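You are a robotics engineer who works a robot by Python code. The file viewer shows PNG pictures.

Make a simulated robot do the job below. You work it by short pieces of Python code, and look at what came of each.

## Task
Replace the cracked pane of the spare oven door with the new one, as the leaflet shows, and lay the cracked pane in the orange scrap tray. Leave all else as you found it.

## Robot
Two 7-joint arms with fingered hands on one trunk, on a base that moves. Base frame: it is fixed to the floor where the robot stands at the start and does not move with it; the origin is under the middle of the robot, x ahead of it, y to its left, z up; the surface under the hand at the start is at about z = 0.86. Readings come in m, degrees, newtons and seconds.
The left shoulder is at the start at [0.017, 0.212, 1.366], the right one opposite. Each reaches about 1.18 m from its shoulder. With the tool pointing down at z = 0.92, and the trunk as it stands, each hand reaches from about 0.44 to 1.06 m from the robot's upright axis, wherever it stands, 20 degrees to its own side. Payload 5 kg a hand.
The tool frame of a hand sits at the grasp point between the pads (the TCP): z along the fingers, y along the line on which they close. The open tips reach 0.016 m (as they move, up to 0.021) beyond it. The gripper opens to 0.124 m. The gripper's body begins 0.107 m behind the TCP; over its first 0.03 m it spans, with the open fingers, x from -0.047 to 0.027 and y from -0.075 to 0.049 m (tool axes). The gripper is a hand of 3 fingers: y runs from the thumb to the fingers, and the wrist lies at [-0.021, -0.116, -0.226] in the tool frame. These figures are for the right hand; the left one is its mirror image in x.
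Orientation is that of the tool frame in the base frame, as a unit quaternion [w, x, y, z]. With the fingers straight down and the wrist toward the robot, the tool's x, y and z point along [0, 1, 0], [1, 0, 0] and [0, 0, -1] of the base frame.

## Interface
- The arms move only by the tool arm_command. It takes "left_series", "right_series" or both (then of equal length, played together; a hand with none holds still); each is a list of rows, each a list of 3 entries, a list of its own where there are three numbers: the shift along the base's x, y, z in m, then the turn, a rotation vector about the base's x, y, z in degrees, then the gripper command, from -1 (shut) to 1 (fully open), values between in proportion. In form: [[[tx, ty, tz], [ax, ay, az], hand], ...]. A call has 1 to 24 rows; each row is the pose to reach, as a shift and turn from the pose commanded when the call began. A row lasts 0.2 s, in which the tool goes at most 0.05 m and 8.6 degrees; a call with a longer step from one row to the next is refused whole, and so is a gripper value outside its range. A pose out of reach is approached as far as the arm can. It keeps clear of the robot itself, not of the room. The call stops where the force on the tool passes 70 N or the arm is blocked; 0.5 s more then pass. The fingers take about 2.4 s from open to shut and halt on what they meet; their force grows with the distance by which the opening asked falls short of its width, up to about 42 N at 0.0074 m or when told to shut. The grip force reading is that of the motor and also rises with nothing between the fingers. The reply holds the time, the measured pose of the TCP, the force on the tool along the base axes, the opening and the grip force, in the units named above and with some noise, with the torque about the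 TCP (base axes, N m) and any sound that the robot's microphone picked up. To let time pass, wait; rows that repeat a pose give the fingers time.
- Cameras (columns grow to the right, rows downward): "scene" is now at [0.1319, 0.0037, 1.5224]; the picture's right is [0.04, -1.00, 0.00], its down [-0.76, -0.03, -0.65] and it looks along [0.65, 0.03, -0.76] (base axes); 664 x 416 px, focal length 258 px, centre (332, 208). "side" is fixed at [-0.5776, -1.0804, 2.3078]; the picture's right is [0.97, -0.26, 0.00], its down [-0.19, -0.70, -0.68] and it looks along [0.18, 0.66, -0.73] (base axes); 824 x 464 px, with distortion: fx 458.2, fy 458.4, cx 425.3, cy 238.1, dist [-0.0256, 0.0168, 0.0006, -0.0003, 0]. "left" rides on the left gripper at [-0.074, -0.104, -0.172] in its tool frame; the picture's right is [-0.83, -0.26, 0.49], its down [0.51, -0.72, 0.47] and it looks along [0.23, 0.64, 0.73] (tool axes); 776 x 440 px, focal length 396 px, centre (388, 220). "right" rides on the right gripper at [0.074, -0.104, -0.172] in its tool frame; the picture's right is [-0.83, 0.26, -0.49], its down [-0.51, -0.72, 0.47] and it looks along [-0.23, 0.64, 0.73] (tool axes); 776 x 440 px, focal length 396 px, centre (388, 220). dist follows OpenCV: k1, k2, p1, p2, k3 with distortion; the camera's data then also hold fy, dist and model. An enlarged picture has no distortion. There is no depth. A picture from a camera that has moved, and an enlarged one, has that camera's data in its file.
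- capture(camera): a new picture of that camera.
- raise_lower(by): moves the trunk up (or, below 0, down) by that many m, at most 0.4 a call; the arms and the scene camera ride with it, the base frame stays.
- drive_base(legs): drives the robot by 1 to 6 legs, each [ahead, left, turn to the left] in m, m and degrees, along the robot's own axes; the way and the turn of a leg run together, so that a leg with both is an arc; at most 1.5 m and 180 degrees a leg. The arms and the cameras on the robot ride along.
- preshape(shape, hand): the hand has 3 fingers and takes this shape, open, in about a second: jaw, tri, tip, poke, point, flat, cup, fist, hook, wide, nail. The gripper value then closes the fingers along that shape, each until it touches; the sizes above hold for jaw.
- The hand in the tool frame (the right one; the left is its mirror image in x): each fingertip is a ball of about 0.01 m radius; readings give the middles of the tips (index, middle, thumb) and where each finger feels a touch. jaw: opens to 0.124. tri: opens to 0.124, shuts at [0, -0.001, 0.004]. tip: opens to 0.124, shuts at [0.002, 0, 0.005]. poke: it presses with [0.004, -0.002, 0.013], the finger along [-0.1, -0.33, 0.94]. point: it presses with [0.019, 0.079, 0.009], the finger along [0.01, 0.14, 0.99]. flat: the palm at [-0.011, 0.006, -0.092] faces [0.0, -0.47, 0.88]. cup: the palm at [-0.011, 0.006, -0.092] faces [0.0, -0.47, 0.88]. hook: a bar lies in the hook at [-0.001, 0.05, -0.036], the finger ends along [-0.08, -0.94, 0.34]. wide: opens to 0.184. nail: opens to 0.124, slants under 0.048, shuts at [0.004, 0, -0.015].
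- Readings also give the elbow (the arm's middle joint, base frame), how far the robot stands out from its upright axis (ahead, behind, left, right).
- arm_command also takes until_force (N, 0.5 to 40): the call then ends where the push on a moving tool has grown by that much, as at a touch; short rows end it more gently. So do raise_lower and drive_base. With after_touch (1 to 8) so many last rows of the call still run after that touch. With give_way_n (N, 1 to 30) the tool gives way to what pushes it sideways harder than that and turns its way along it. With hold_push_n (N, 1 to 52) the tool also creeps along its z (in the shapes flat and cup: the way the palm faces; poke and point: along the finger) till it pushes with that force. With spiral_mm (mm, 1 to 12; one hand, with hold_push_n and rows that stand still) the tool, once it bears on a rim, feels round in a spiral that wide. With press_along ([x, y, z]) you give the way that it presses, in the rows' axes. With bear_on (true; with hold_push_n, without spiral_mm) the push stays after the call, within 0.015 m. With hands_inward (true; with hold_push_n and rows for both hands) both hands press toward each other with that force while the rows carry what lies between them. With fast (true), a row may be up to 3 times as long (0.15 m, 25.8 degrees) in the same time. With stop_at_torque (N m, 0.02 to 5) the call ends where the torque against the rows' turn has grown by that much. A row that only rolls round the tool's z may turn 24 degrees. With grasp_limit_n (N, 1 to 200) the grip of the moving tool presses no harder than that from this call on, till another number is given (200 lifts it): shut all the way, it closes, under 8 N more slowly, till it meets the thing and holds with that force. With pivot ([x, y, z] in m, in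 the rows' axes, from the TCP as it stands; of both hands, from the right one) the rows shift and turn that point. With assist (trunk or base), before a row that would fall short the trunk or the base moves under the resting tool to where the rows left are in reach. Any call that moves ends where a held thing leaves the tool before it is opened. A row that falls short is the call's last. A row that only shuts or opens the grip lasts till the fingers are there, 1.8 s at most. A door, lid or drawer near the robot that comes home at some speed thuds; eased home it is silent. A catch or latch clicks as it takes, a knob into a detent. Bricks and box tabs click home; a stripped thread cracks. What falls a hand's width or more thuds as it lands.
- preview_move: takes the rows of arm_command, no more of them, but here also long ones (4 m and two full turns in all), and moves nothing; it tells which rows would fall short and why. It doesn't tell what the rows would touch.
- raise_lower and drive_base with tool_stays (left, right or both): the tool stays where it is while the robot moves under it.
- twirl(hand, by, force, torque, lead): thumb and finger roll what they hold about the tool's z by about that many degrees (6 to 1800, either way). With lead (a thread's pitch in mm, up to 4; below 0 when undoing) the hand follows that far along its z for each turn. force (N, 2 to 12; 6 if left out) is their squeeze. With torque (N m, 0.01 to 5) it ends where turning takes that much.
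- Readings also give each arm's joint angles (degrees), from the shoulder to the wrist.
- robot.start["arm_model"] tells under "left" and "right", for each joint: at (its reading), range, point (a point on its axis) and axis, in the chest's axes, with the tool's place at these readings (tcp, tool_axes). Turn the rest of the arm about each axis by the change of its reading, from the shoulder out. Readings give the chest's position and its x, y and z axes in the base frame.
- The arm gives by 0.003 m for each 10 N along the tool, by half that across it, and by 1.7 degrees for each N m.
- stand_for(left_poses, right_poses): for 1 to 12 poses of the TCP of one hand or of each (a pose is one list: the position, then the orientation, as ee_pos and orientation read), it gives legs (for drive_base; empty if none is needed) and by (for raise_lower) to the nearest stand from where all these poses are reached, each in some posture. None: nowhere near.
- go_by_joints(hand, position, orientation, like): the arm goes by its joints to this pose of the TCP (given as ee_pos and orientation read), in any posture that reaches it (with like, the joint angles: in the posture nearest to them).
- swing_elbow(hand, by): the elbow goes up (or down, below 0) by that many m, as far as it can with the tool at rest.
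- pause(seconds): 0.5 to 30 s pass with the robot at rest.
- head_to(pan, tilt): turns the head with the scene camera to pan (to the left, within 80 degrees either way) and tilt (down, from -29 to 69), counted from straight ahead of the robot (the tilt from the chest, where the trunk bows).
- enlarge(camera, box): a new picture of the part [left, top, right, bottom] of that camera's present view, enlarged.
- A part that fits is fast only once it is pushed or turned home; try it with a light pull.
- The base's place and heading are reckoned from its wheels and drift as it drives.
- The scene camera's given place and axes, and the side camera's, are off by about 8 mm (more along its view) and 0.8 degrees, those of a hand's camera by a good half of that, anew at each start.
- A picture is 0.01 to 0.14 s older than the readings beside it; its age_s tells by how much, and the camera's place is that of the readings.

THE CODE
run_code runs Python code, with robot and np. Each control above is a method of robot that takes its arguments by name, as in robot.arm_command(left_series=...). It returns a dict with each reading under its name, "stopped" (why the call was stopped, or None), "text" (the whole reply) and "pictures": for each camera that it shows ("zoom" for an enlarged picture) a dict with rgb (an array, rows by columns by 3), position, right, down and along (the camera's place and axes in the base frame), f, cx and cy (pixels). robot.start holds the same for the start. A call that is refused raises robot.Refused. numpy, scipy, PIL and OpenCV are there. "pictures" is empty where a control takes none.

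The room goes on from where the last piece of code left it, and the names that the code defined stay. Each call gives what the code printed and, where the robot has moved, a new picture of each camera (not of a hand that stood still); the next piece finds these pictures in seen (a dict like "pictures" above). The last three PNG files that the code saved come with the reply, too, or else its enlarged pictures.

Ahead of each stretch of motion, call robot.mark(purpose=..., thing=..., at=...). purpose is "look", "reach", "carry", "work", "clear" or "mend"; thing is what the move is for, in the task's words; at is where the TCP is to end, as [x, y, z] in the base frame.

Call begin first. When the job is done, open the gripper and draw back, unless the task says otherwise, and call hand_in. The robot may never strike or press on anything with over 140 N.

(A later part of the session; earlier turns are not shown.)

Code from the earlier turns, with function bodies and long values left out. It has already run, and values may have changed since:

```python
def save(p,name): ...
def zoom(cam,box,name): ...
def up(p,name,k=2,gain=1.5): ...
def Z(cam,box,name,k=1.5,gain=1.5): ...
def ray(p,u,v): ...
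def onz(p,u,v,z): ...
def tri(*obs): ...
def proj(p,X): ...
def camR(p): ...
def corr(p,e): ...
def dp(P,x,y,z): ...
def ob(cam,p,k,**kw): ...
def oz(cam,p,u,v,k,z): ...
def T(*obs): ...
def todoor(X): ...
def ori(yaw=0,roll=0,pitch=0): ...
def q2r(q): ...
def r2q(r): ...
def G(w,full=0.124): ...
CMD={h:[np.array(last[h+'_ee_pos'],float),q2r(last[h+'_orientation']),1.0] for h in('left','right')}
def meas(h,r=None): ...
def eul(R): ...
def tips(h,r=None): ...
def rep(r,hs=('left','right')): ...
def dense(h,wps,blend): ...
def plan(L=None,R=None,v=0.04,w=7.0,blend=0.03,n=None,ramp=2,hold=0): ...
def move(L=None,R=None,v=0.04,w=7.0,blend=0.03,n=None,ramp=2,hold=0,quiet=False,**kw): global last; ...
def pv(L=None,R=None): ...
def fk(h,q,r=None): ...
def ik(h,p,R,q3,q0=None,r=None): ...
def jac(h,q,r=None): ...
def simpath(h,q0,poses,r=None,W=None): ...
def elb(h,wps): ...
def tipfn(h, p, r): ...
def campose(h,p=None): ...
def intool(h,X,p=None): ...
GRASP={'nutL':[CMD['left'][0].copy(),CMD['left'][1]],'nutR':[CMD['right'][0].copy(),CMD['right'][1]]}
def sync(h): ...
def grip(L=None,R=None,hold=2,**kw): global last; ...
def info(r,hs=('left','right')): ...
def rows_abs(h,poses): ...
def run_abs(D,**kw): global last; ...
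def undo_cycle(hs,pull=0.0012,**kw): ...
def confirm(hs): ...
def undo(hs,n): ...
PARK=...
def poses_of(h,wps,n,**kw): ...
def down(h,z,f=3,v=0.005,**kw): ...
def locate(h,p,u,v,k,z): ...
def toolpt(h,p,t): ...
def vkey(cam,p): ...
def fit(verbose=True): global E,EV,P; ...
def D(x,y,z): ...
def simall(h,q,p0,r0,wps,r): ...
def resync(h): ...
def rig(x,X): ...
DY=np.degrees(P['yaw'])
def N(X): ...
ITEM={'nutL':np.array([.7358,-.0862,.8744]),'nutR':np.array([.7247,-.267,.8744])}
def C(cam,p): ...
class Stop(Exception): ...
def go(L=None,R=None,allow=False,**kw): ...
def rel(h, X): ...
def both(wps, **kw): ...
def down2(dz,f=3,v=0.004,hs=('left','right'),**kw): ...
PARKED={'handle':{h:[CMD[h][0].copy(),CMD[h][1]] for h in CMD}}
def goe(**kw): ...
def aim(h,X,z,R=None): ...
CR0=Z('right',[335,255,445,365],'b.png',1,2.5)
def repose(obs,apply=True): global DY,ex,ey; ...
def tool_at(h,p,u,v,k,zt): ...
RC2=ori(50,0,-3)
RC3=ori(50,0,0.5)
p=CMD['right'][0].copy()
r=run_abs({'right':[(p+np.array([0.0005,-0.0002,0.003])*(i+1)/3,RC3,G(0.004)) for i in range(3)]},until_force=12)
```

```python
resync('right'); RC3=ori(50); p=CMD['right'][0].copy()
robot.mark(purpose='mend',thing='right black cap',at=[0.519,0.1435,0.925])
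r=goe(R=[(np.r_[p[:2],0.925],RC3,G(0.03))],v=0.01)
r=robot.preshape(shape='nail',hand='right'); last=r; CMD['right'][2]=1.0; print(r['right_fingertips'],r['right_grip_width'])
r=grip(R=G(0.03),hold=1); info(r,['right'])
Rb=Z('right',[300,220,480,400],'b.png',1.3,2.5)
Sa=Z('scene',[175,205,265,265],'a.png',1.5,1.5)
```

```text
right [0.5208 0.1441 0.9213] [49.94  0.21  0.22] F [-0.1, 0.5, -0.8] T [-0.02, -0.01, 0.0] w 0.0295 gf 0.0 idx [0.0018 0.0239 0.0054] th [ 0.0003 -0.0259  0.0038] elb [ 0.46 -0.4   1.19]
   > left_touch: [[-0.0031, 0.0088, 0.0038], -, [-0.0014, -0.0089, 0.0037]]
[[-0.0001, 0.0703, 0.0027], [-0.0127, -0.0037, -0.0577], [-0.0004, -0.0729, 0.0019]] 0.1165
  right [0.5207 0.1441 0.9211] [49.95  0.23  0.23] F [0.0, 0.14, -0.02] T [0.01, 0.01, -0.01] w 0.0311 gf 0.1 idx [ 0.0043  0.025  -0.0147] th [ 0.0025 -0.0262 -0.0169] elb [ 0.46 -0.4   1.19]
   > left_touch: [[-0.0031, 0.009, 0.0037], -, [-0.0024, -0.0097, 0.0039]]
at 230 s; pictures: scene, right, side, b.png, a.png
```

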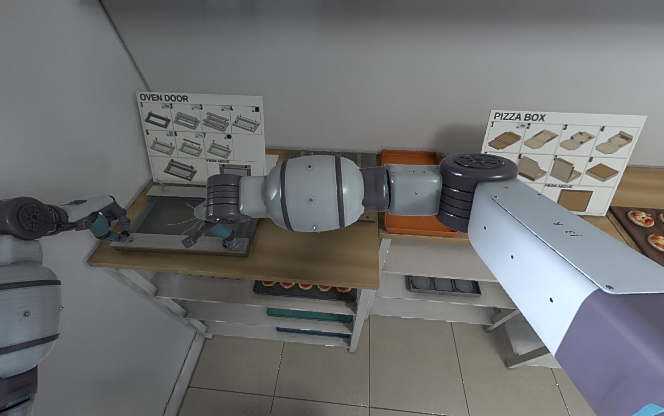

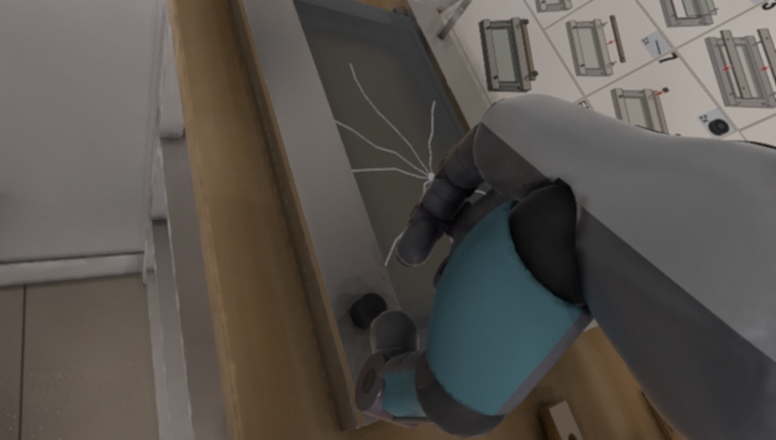

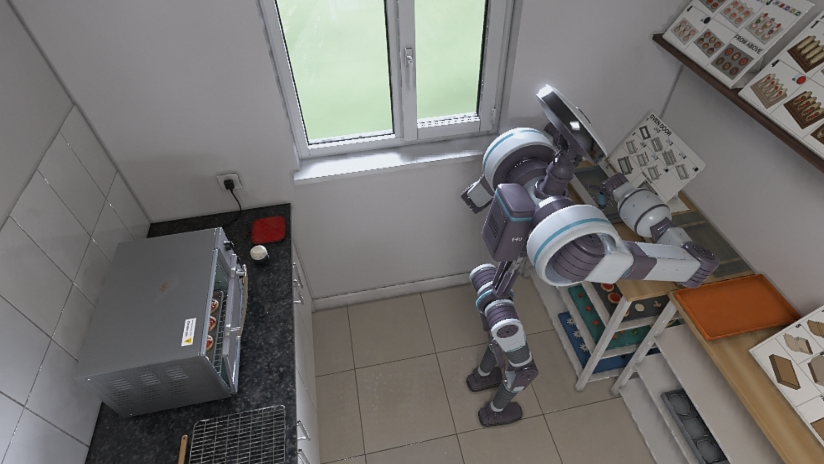

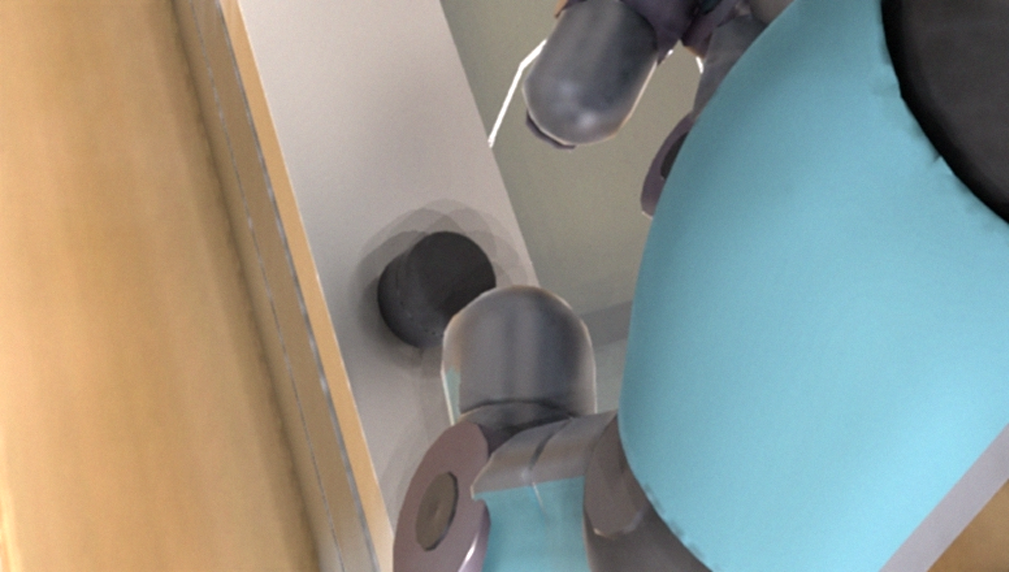

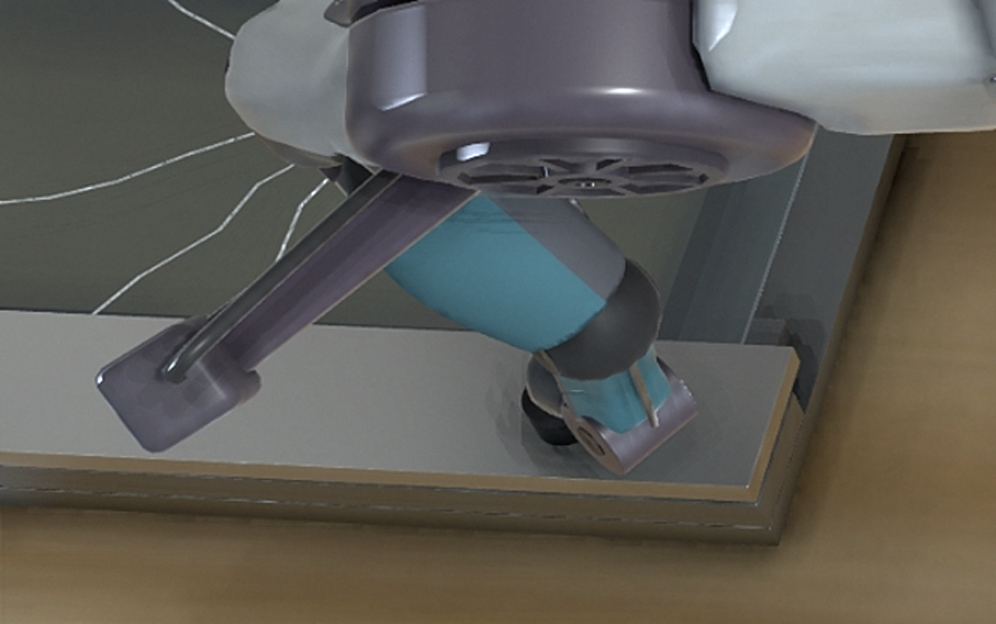

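```python
resync('right'); CMD['right'][1]=RC3
t=tool_at('right',Rb,452,277,1.3,0.0178); print(t)
d=RC3.apply([t[0]-0.0037,t[1]+0.0005,0]); d[2]=0; print(d)
p=CMD['right'][0]+d
robot.mark(purpose='reach',thing='right black cap',at=np.r_[p[:2],0.887].tolist())
r=go(R=[(np.r_[p[:2],0.912],RC3),(np.r_[p[:2],0.894],RC3)],v=0.008,blend=0.004)
r=down2(0.014,f=3,v=0.002,hs=('right',))
Rb=Z('right',[330,230,470,370],'b.png',1.3,2.5)
```

```text
[ 0.0036 -0.0005  0.0178]
[ 0.0001 -0.0001  0.    ]
  right [0.5187 0.1437 0.8926] [49.96  0.04  0.28] F [0.7, -0.5, -0.4] T [0.0, 0.02, -0.01] w 0.0312 gf 0.1 idx [ 0.0043  0.025  -0.0147] th [ 0.0025 -0.0262 -0.0169] elb [ 0.46 -0.39  1.18]
   > left_touch: [[-0.0021, 0.0079, 0.0042], -, [-0.0022, -0.0102, 0.0025]]
down: stopped in row 6 (right hand): the force on the tool changed by as much as 
  right [0.5191 0.144  0.8875] [50.01  0.12  0.16] F [0.2, -0.2, 2.2] T [0.07, -0.05, 0.01] w 0.0304 gf 0.0 idx [ 0.0038  0.0256 -0.0139] th [ 0.0025 -0.0262 -0.0169] elb [ 0.45 -0.4   1.17]
   > left_touch: [[-0.0019, 0.0074, 0.0045], -, [-0.0018, -0.0094, 0.0029]]
   > right_touch: [[0.0086, 0.0199, -0.0036], -, -]
at 233 s; pictures: scene, right, side, b.png
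```

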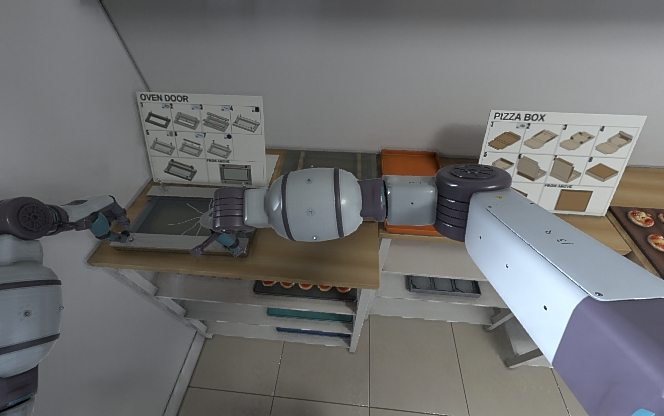

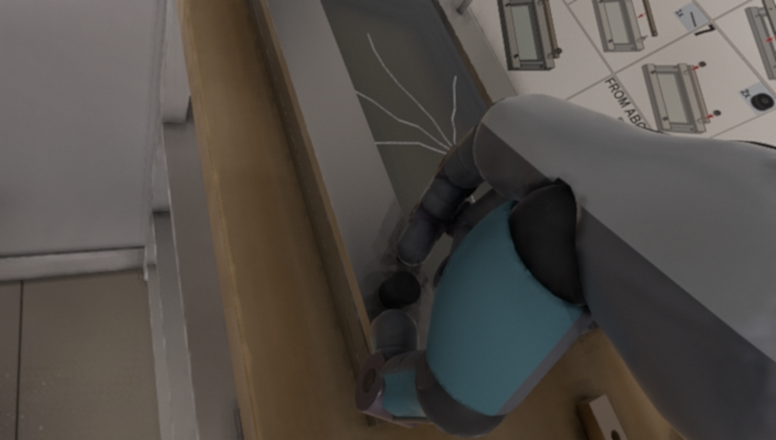

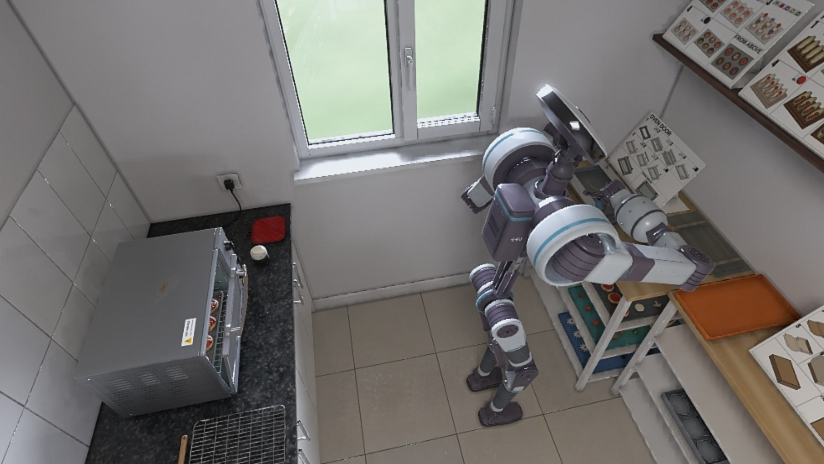

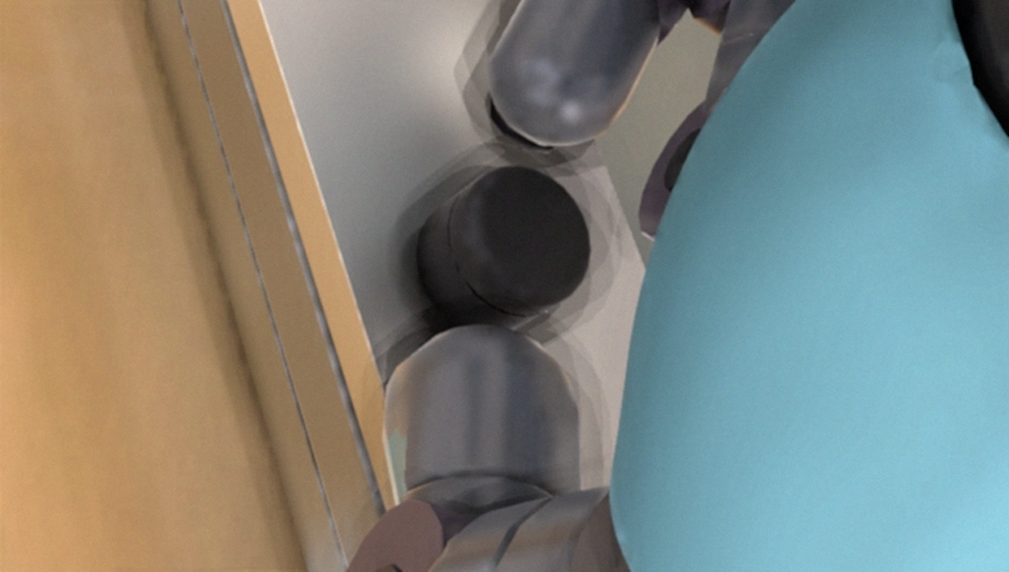

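```python
RC4=ori(50,0,-2.5); p=CMD['right'][0].copy()
r=run_abs({'right':[(p,RC4,G(0.03))]+[(p,RC4,-1.0)]*4},grasp_limit_n=16,hold_push_n=3); info(r,['right'])
Rb=Z('right',[330,230,470,370],'b.png',1.3,2.5)
```

```text
right [0.5219 0.143  0.8863] [49.86  0.07 -2.24] F [0.57, -0.3, 3.22] T [0.03, 0.01, 0.0] w 0.0117 gf 16.1 idx [ 0.0061  0.0142 -0.0152] th [ 0.0027 -0.0176 -0.0176] elb [ 0.45 -0.41  1.17]
   > left_touch: [[-0.0021, 0.008, 0.0035], -, [-0.0023, -0.0088, 0.0025]]
   > right_touch: [[0.0047, 0.008, -0.012], -, [0.0028, -0.0104, -0.0159]]
at 236 s; pictures: scene, right, side, b.png
```

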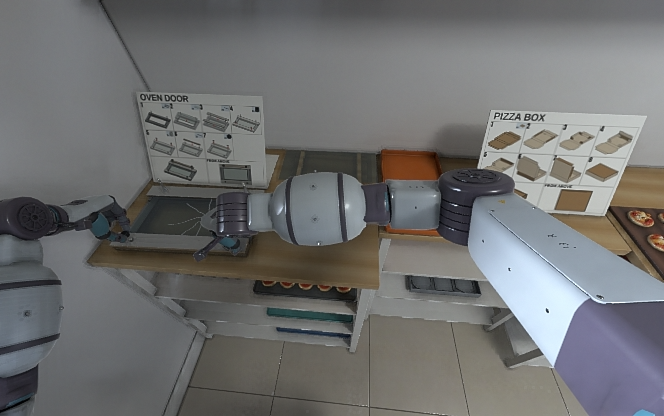

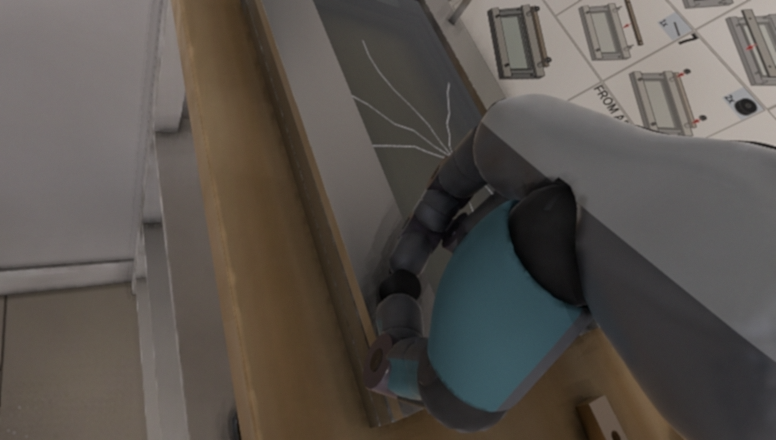

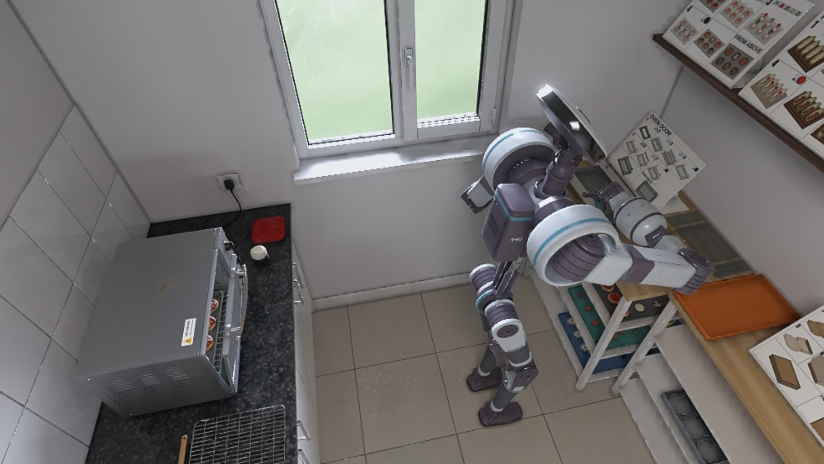

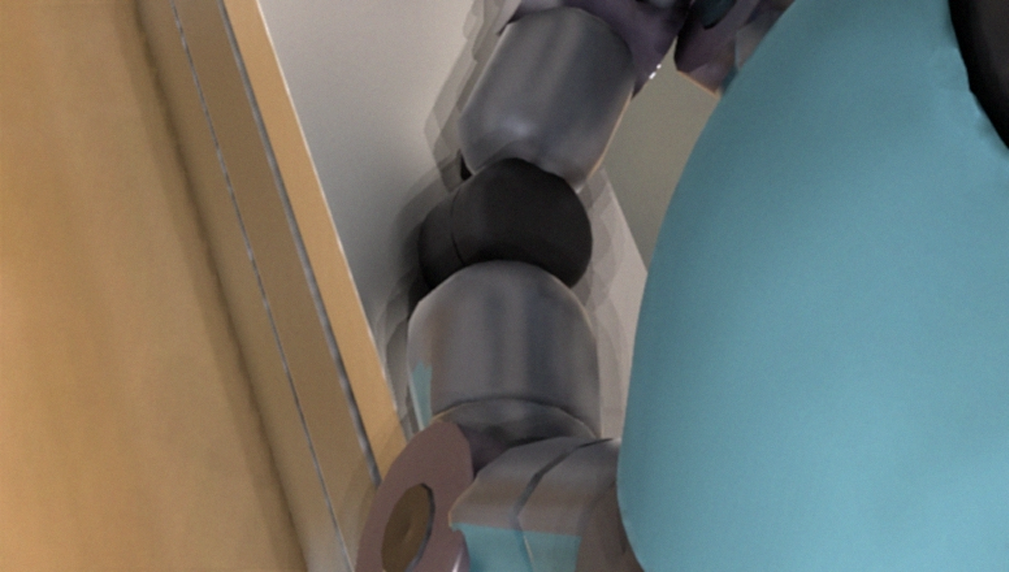

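```python
resync('right'); RC5=ori(50,0,-5.5); p=CMD['right'][0].copy()
r=run_abs({'right':[(p,RC5,-1.0)]*4},grasp_limit_n=21,hold_push_n=4,pivot=RC4.apply([0.004,0,-0.012]).tolist()); info(r,['right'])
ft=np.array(r['right_fingertips'])
if ft[0,0]<0.009 and ft[0,1]-ft[2,1]>0.028:
    resync('right'); CMD['right'][1]=RC5; p=CMD['right'][0].copy(); GRASP['cap']['right']=[p.copy(),RC5]
    robot.mark(purpose='work',thing='right black cap',at=(p+[0,0,0.024]).tolist())
    r=run_abs({'right':[(p+[0,0,z],RC5,-1.0) for z in (0.008,0.016,0.024)]}); info(r,['right'])
Rb=Z('right',[330,230,470,370],'b.png',1.3,2.5)
```

```text
right [0.5199 0.1437 0.8855] [50.37 -0.05 -4.88] F [1.29, -0.05, 4.8] T [-0.14, 0.13, 0.01] w 0.0112 gf 21.9 idx [ 0.0047  0.0153 -0.014 ] th [ 0.0016 -0.0169 -0.0174] elb [ 0.45 -0.41  1.16]
   > left_touch: [[-0.0016, 0.008, 0.0044], -, [-0.0027, -0.0091, 0.0029]]
   > right_touch: [[0.0049, 0.0078, -0.013], -, [0.0028, -0.0115, -0.0106]]
  right [0.5204 0.1436 0.9085] [50.43 -0.08 -5.01] F [0.2, -0.4, 0.2] T [0.05, -0.01, -0.01] w 0.0096 gf 20.8 idx [ 0.0049  0.0141 -0.0137] th [ 0.0016 -0.0169 -0.0174] elb [ 0.45 -0.42  1.17]
   > left_touch: [[-0.0013, 0.0084, 0.0043], -, [-0.001, -0.0096, 0.003]]
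   > right_touch: [[0.0048, 0.0081, -0.0117], -, [0.0025, -0.0107, -0.0132]]
   > heard: pop
at 238 s; pictures: scene, right, side, b.png
```

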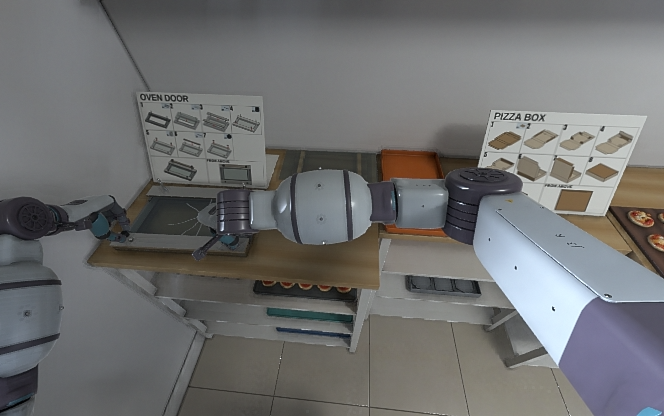

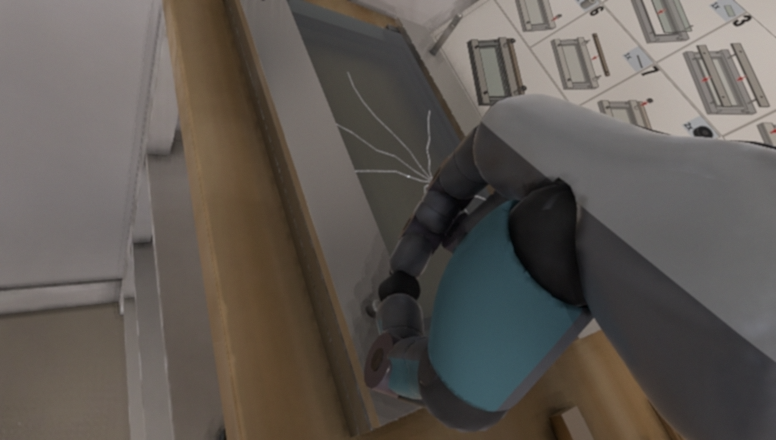

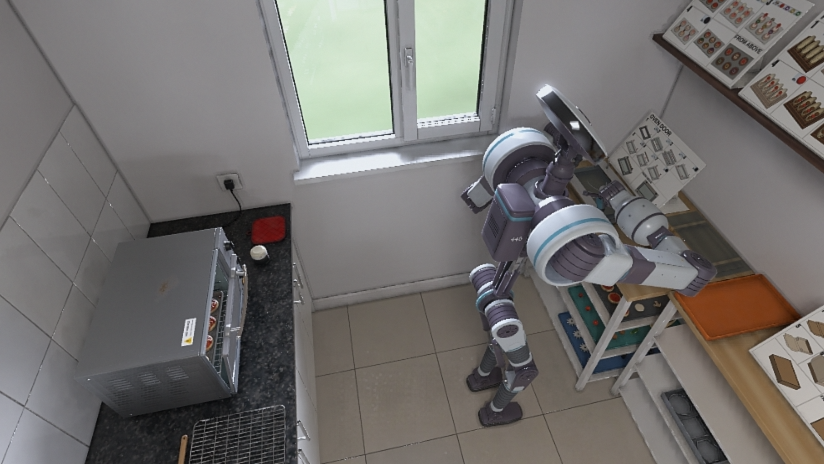

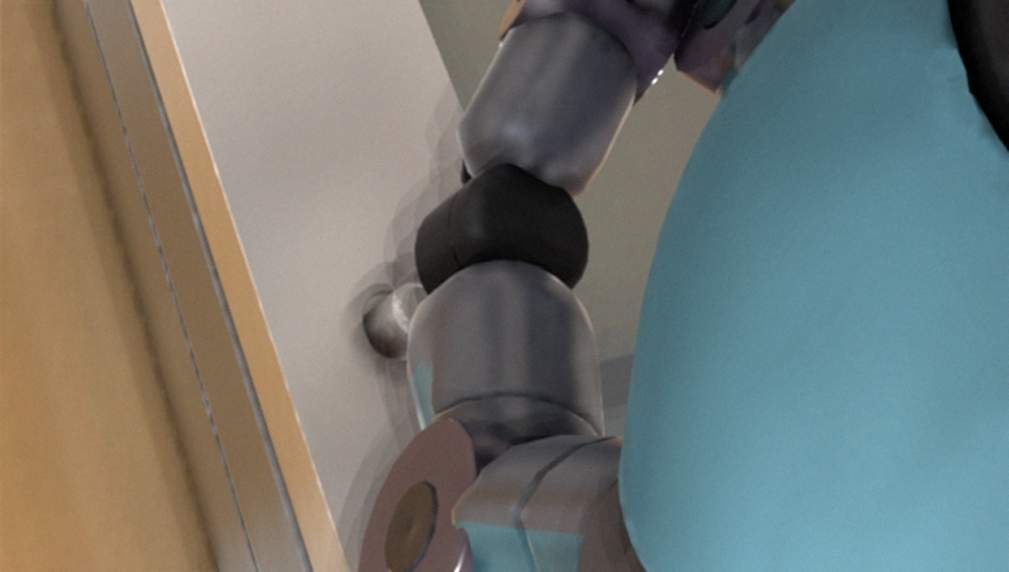

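```python
def tool_x(h,p,u,v,k,xt):
    pp,Rt=campose(h,p); o,d=ray(C(h,p),u/k,v/k); o=Rt.inv().apply(o-pp); d=Rt.inv().apply(d); return (o+d*(xt-o[0])/d[0]).round(4)
print('nail thumb joint',tool_x('right',Rb,411,526,1.3,0.0155),'its low edge',tool_x('right',Rb,360,560,1.3,0.0155))
print('tip thumb joint',tool_x('right',CR0,354,294,1,0.010))
CAPR_REF=Rb; CAPL_REF=Z('left',[345,265,475,385],'a.png',1,2.5)
print(ITEM)
```

```text
nail thumb joint [ 0.0155 -0.0483 -0.0357] its low edge [ 0.0155 -0.0495 -0.0262]
tip thumb joint [ 0.01   -0.0276 -0.0179]
{'nutL': array([ 0.7358, -0.0862,  0.8744]), 'nutR': array([ 0.7247, -0.267 ,  0.8744]), 'hL': array([0.6632, 0.0229, 0.871 ]), 'hR': array([ 0.6484, -0.2573,  0.871 ]), 'spL': array([ 0.7363, -0.0333,  0.885 ]), 'spR': array([ 0.7242, -0.2112,  0.885 ])}
at 238 s; pictures: a.png
```

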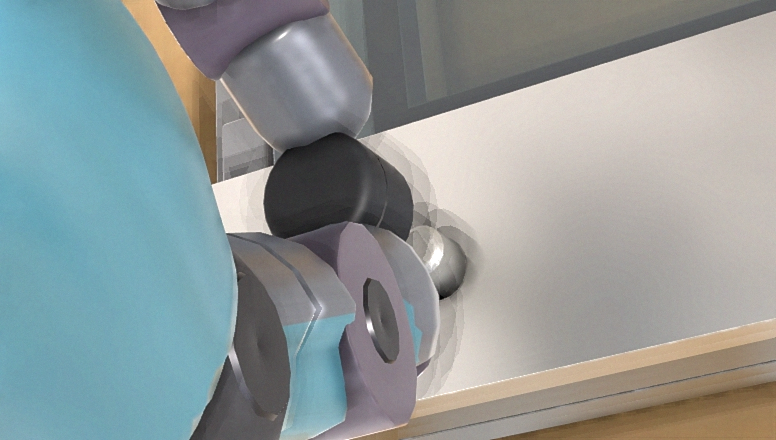

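```python
PARK['capR']=[0.723,-0.158]; PARK['capL']=[0.737,0.018]
robot.mark(purpose='carry',thing='the two black caps',at=PARK['capR']+[0.855])
pl,pr=CMD['left'][0],CMD['right'][0]
OL,OR=ori(-15,0,-3),ori(30,0,-5.5)
wl=[(pl+[0.01,-0.03,0.02],ori(10,0,-3)),([0.62,0.10,0.955],ori(-8,0,-3)),(PARK['capL']+[0.945],OL),(PARK['capL']+[0.882],OL)]
wr=[(pr+[0.01,-0.025,0.025],ori(48,0,-5.5)),([0.62,-0.10,0.935],ori(35,0,-5.5)),(PARK['capR']+[0.925],OR),(PARK['capR']+[0.861],OR)]
r=go(L=wl,R=wr,v=[0.03,0.045,0.04,0.025],blend=[0.02,0.06,0.03],grasp_limit_n=11)
r=down2(0.011,f=2,v=0.003)
```

```text
left [0.7376 0.0191 0.8817] [-14.97  -0.08  -3.18] F [0.8, 0.9, 0.1] T [0.02, 0.0, 0.02] w 0.0186 gf 10.9 idx [-0.0024  0.0146  0.0033] th [-0.0011 -0.0178  0.0028] elb [0.21 0.16 0.95]
  right [ 0.7219 -0.1586  0.8612] [30.31 -0.13 -5.15] F [0.4, -1.0, 0.1] T [0.01, 0.02, 0.01] w 0.0105 gf 10.7 idx [ 0.0049  0.0141 -0.0137] th [ 0.0027 -0.0186 -0.017 ] elb [ 0.4  -0.62  1.19]
   > left_touch: [[-0.003, 0.008, 0.0042], -, [-0.0006, -0.0093, 0.003]]
   > right_touch: [[0.0046, 0.0085, -0.0136], -, [0.0042, -0.0097, -0.0159]]
down: stopped in row 4 (right hand): the force on the tool changed by as much as 
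  left [0.7364 0.0178 0.8766] [-14.82  -0.14  -3.16] F [-0.7, 0.6, -0.1] T [-0.01, 0.03, -0.01] w 0.019 gf 11.1 idx [-0.0024  0.0146  0.0033] th [-0.0019 -0.0178  0.0034] elb [0.21 0.16 0.95]
  right [ 0.7218 -0.1588  0.8548] [30.24 -0.03 -5.07] F [-0.8, -0.6, 0.4] T [0.02, 0.01, -0.05] w 0.0109 gf 11.0 idx [ 0.0049  0.0141 -0.0137] th [ 0.0027 -0.0186 -0.017 ] elb [ 0.4  -0.61  1.19]
   > left_touch: [[-0.0029, 0.0082, 0.0038], -, [-0.0023, -0.0107, 0.0041]]
   > right_touch: [[0.0048, 0.0089, -0.0137], -, [0.0037, -0.0116, -0.0151]]
at 243 s; pictures: scene, right, left, side
```

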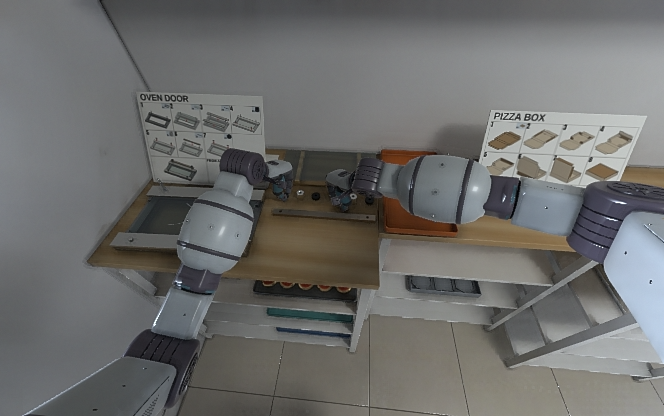

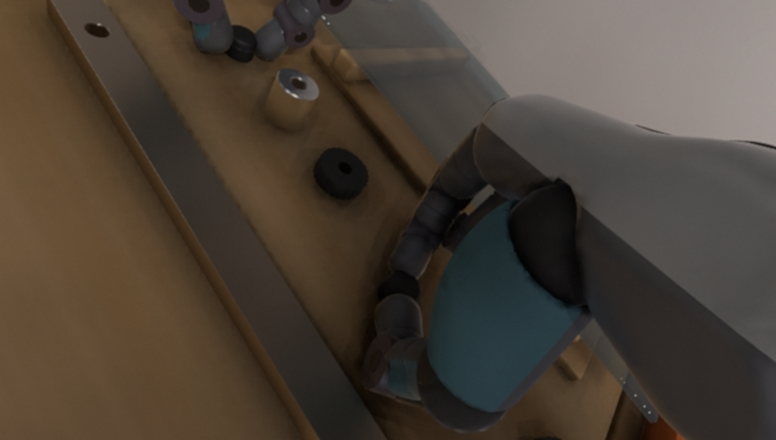

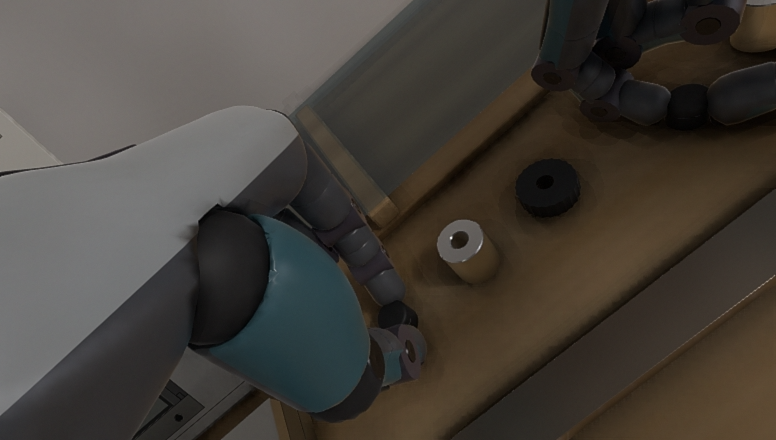

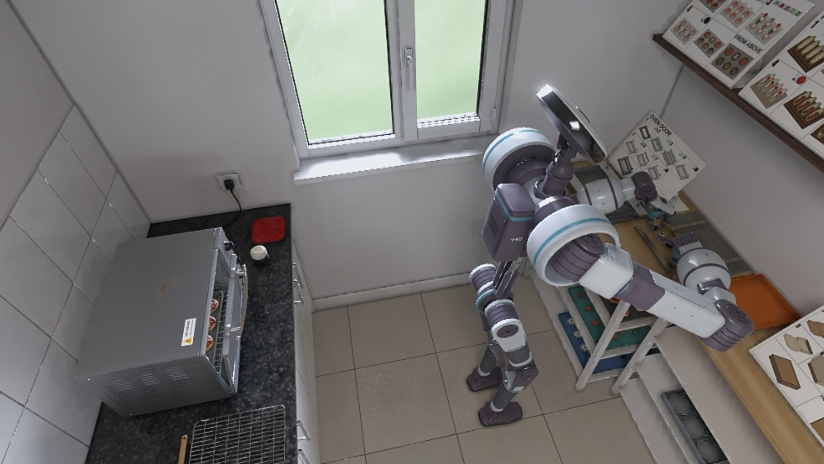

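```python
PARKED['cap']={h:[CMD[h][0].copy(),CMD[h][1]] for h in CMD}
A=Z('right',[190,0,330,100],'c.png',1,2.5)
robot.mark(purpose='clear',thing='the two black caps',at=CMD['right'][0].tolist())
r=grip(G(0.03),G(0.028),hold=0); info(r)
PK_CL=Z('left',[345,265,475,385],'a.png',1,2.5); PK_CR=Z('right',[330,230,470,370],'b.png',1,2.5)
```

```text
left [0.7363 0.018  0.8769] [-14.82  -0.14  -3.17] F [-0.01, 0.15, 0.65] T [0.03, 0.01, 0.01] w 0.0284 gf 0.1 idx [-0.0026  0.0196  0.0038] th [-0.0026 -0.024   0.0027] elb [0.21 0.16 0.95]
  right [ 0.722  -0.1588  0.8552] [30.25 -0.04 -5.  ] F [0.23, 0.2, 1.15] T [-0.04, 0.07, 0.02] w 0.0344 gf 0.1 idx [ 0.0035  0.0244 -0.0145] th [ 0.0029 -0.0287 -0.0172] elb [ 0.4  -0.62  1.19]
   > left_touch: [-, -, [-0.007, -0.028, 0.0162]]
   > right_touch: [-, -, [0.0029, -0.0298, -0.0068]]
at 244 s; pictures: scene, right, left, side, c.png, a.png, b.png
```

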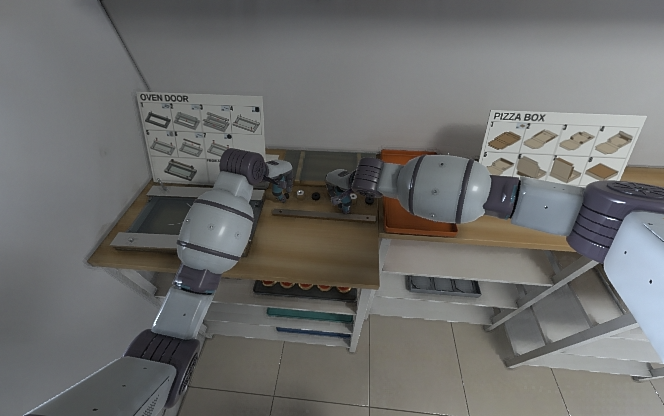

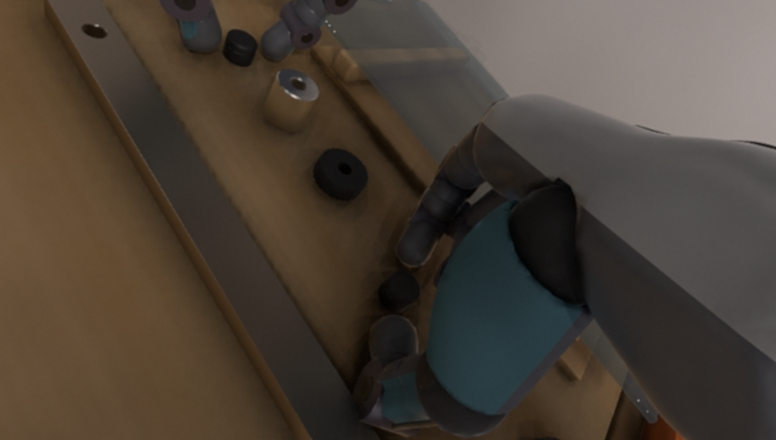

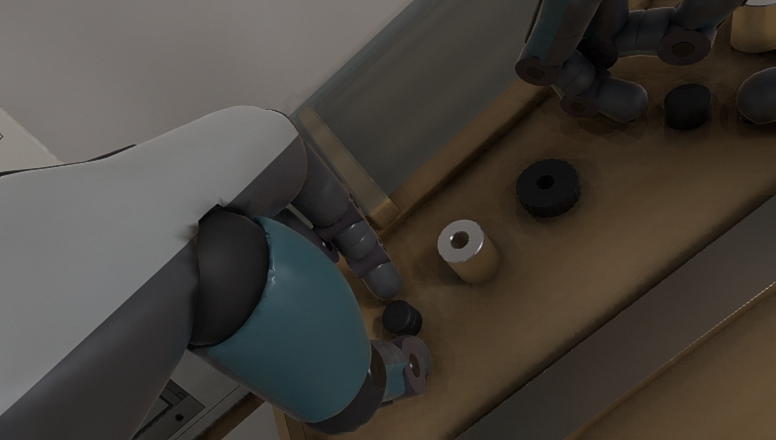

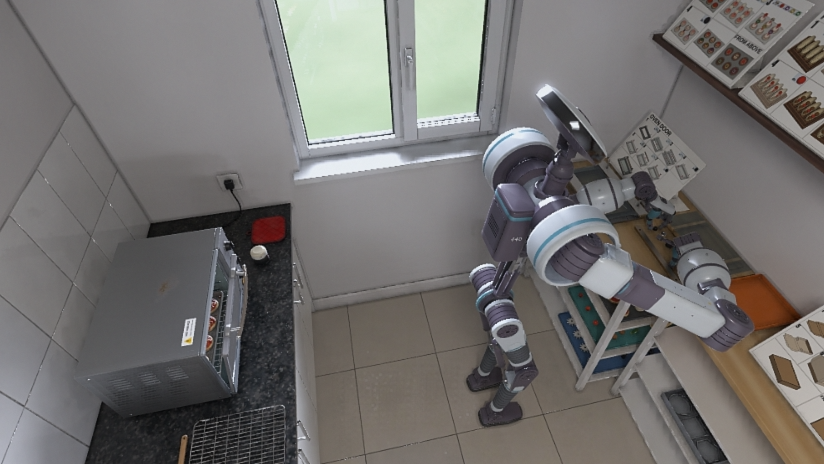

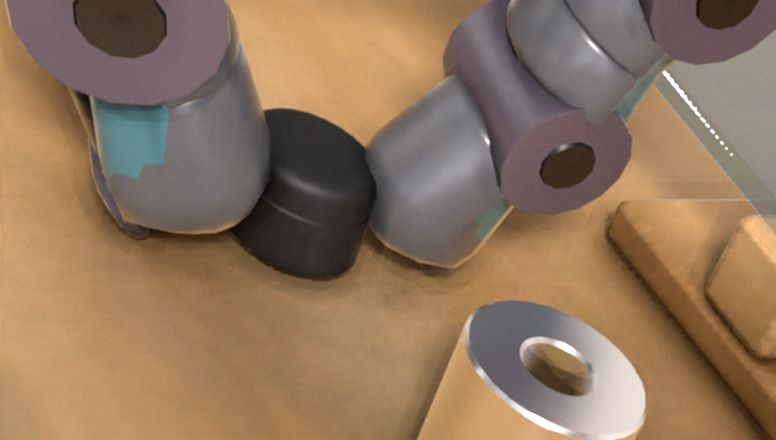

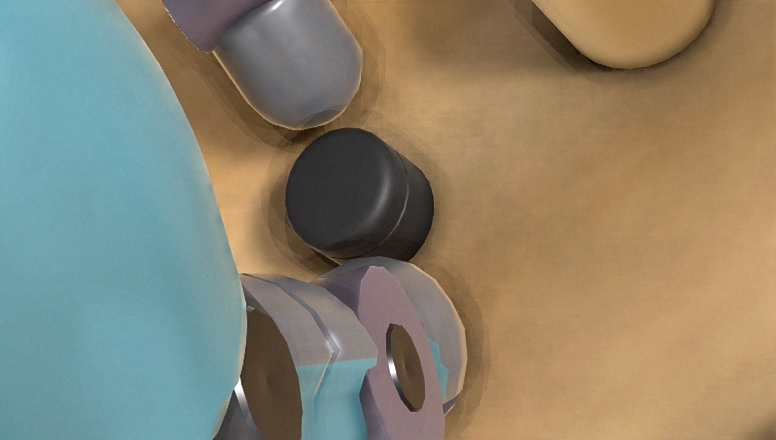

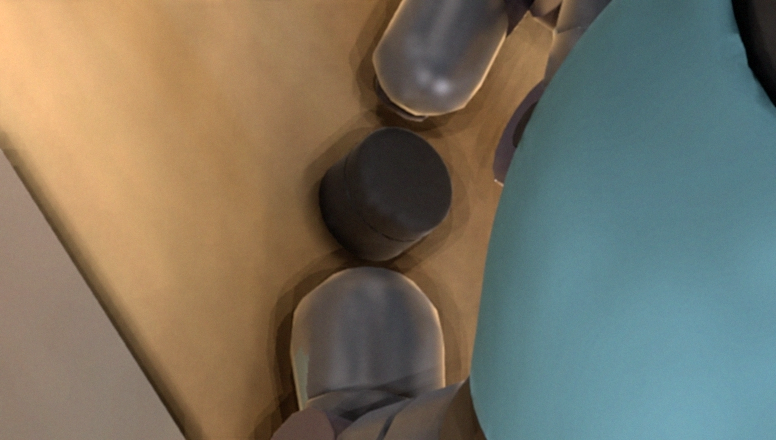

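```python
ITEM['capL']=oz('left',PK_CL,339,188,1,0.873); ITEM['capR']=oz('right',PK_CR,403,180,1,0.873); print(ITEM['capL'],ITEM['capR'])
pl,pr=CMD['left'][0],CMD['right'][0]
r=goe(L=[(pl+[0,0,0.04],),(pl+[-0.06,0.01,0.09],ori(-10,0,-3))],R=[(pr+[0,0,0.05],),(pr+[-0.06,0,0.11],ori(20,0,-4))],v=0.035,blend=0.03)
robot.mark(purpose='reach',thing='front strip',at=D(-0.098,-0.154,0.89).tolist())
r=robot.preshape(shape='nail',hand='left'); last=r; CMD['left'][2]=1.0
SG=0.154; RS=ori(DY,0,-2); g=G(0.054)
wl=[([0.56,0.2,0.965],ori(-4,0,-2),G(0.08)),(D(-0.098,SG,0.96),RS,g),(D(-0.098,SG,0.925),RS,g)]
wr=[([0.55,-0.06,0.965],ori(8,0,-2),g),(D(-0.098,-SG,0.96),RS,g),(D(-0.098,-SG,0.925),RS,g)]
elb('left',wl)
r=goe(L=wl,R=wr,v=[0.04,0.04,0.02],blend=[0.06,0.02],hold=1); print(r['stands out'])
La=Z('left',[320,200,580,440],'a.png',1.3,2)
Ra=Z('right',[220,200,480,440],'b.png',1.3,2)
```

```text
[0.7354 0.0148 0.873 ] [ 0.716  -0.1569  0.873 ]
  left [0.6769 0.0278 0.9652] [-10.04   0.21  -3.01] F [-0.3, -0.2, 0.3] T [0.01, 0.0, -0.01] w 0.0281 gf 0.0 idx [-0.0015  0.0252  0.0058] th [ 0.0002 -0.0263  0.0044] elb [0.2  0.18 0.95]
  right [ 0.6632 -0.1586  0.9661] [20.31  0.11 -3.81] F [-0.4, 1.4, 0.5] T [-0.01, -0.01, 0.02] w 0.0298 gf 0.0 idx [ 0.0035  0.0244 -0.0145] th [ 0.0027 -0.0248 -0.0164] elb [ 0.4  -0.64  1.23]
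   left [ 20.  24.   0. 119.  26. -87.   6.] elbow [0.131 0.227 0.947] wrist [0.497 0.151 1.186]
   left [ 11.  29.  11. 123.  32. -86.   4.] elbow [0.062 0.267 0.955] wrist [0.438 0.23  1.186]
   left [  7.  34.  23. 116.  42. -82.  -4.] elbow [0.03  0.308 0.979] wrist [0.421 0.347 1.184]
   left [  5.  38.  32. 106.  50. -79. -14.] elbow [0.016 0.341 1.004] wrist [0.403 0.465 1.181]
   left [  4.  37.  31. 105.  49. -78. -15.] elbow [0.012 0.335 0.999] wrist [0.403 0.465 1.164]
   left [  4.  37.  31. 104.  49. -76. -16.] elbow [0.009 0.33  0.995] wrist [0.403 0.465 1.146]
  left [0.5252 0.4413 0.9236] [-1.1   0.   -2.02] F [-0.9, -0.1, -0.8] T [-0.03, 0.03, -0.03] w 0.0537 gf 0.1 idx [-0.0024  0.0356 -0.0082] th [-0.0021 -0.0376 -0.0113] elb [0.01 0.33 0.99]
  right [0.5196 0.1331 0.923 ] [-0.97  0.19 -1.68] F [0.2, 0.0, -0.2] T [0.03, 0.0, 0.0] w 0.0532 gf 0.1 idx [ 0.0017  0.0363 -0.0101] th [ 0.0022 -0.0384 -0.0105] elb [ 0.43 -0.33  1.14]
[0.603, 0.26, 0.705, 0.281]
at 252 s; pictures: scene, right, left, side, a.png, b.png
```

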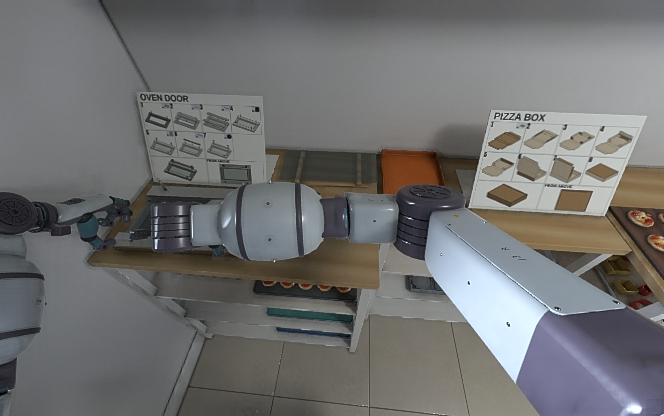

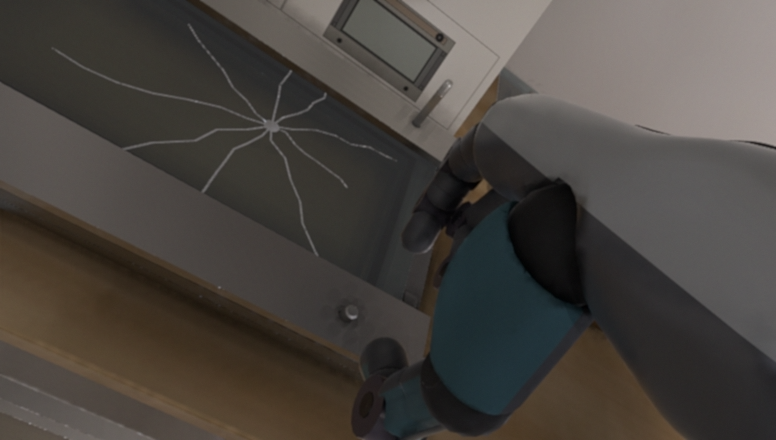

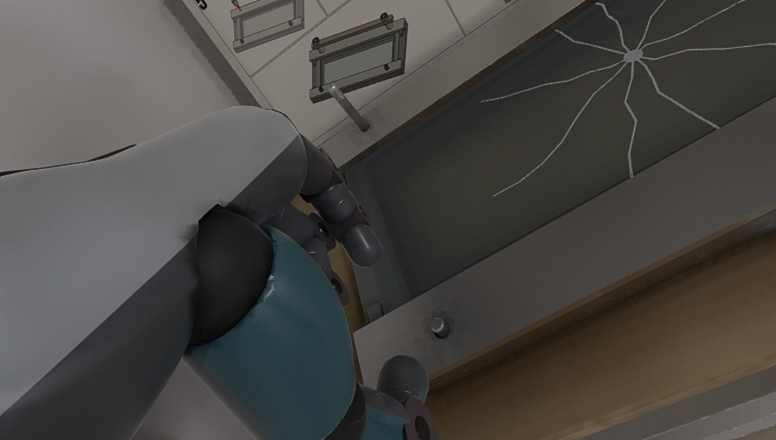

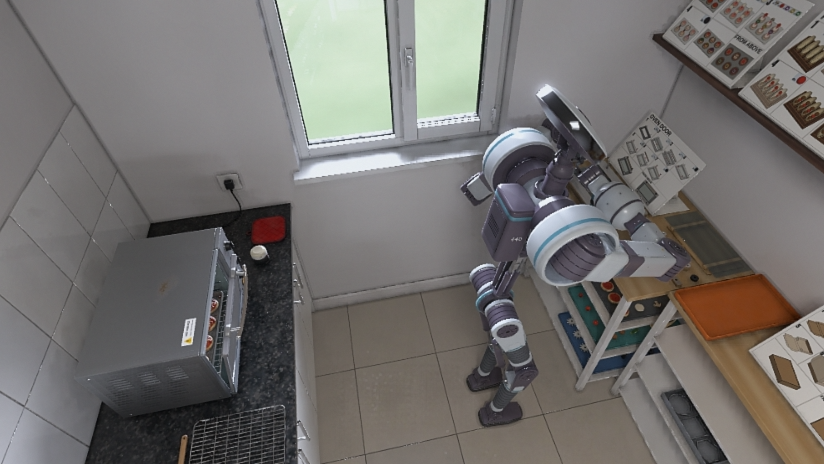

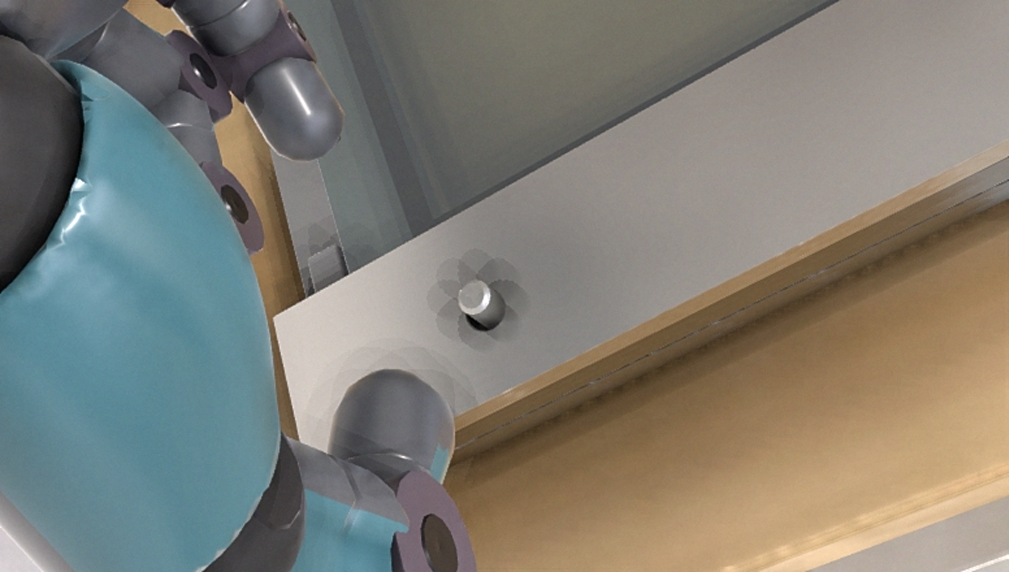

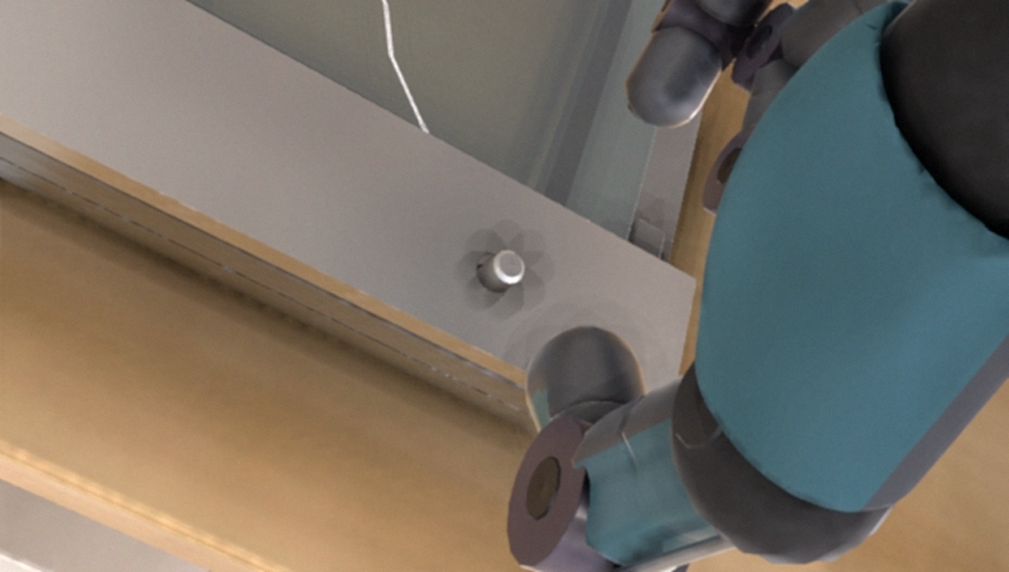

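```python
ZST=0.891
def dd(X): return todoor(X)[:2]
for n,(h,p,pts) in dict(Lin=('left',La,[(430,224),(835,0),(275,319)]),Lout=('left',La,[(460,413),(1009,143)]),Rin=('right',Ra,[(427,131),(695,279),(187,0)]),Rout=('right',Ra,[(0,115),(525,373)])).items():
    print(n,[dd(oz(h,p,u,v,1.3,ZST)) for u,v in pts])
print('pins',dd(oz('left',La,473,297,1.3,0.899)),dd(oz('right',Ra,508,265,1.3,0.899)),'holes',dd(oz('left',La,485,309,1.3,ZST)),dd(oz('right',Ra,497,271,1.3,ZST)))
print('studs',dd(oz('left',seen['left'],331,87,1,0.943)),dd(oz('right',seen['right'],450,83,1,0.943)))
for h in CMD: print(h,dd(campose(h)[0]),dd(meas(h)[0]),dd(CMD[h][0]),CMD[h][0][2],campose(h)[0][2],meas(h)[0][2])
```

```text
Lin [array([-0.0764,  0.1448]), array([-0.076 ,  0.0368]), array([-0.079 ,  0.1938])]
Lout [array([-0.1223,  0.1531]), array([-0.1219,  0.0298])]
Rin [array([-0.0769, -0.1114]), array([-0.0766, -0.1944]), array([-0.0775, -0.0472])]
Rout [array([-0.1225, -0.0329]), array([-0.1213, -0.1559])]
pins [-0.1032  0.1385] [-0.1035 -0.1407] holes [-0.1032  0.1392] [-0.1019 -0.1411]
studs [0.0952 0.1392] [ 0.092  -0.1402]
left [-0.0989  0.1544] [-0.0989  0.1542] [-0.098  0.154] 0.925 0.9235764854612246 0.9255
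right [-0.0983 -0.1538] [-0.097  -0.1539] [-0.098 -0.154] 0.925 0.9229678253522975 0.9255
at 252 s; pictures: none, as the robot has not moved
```

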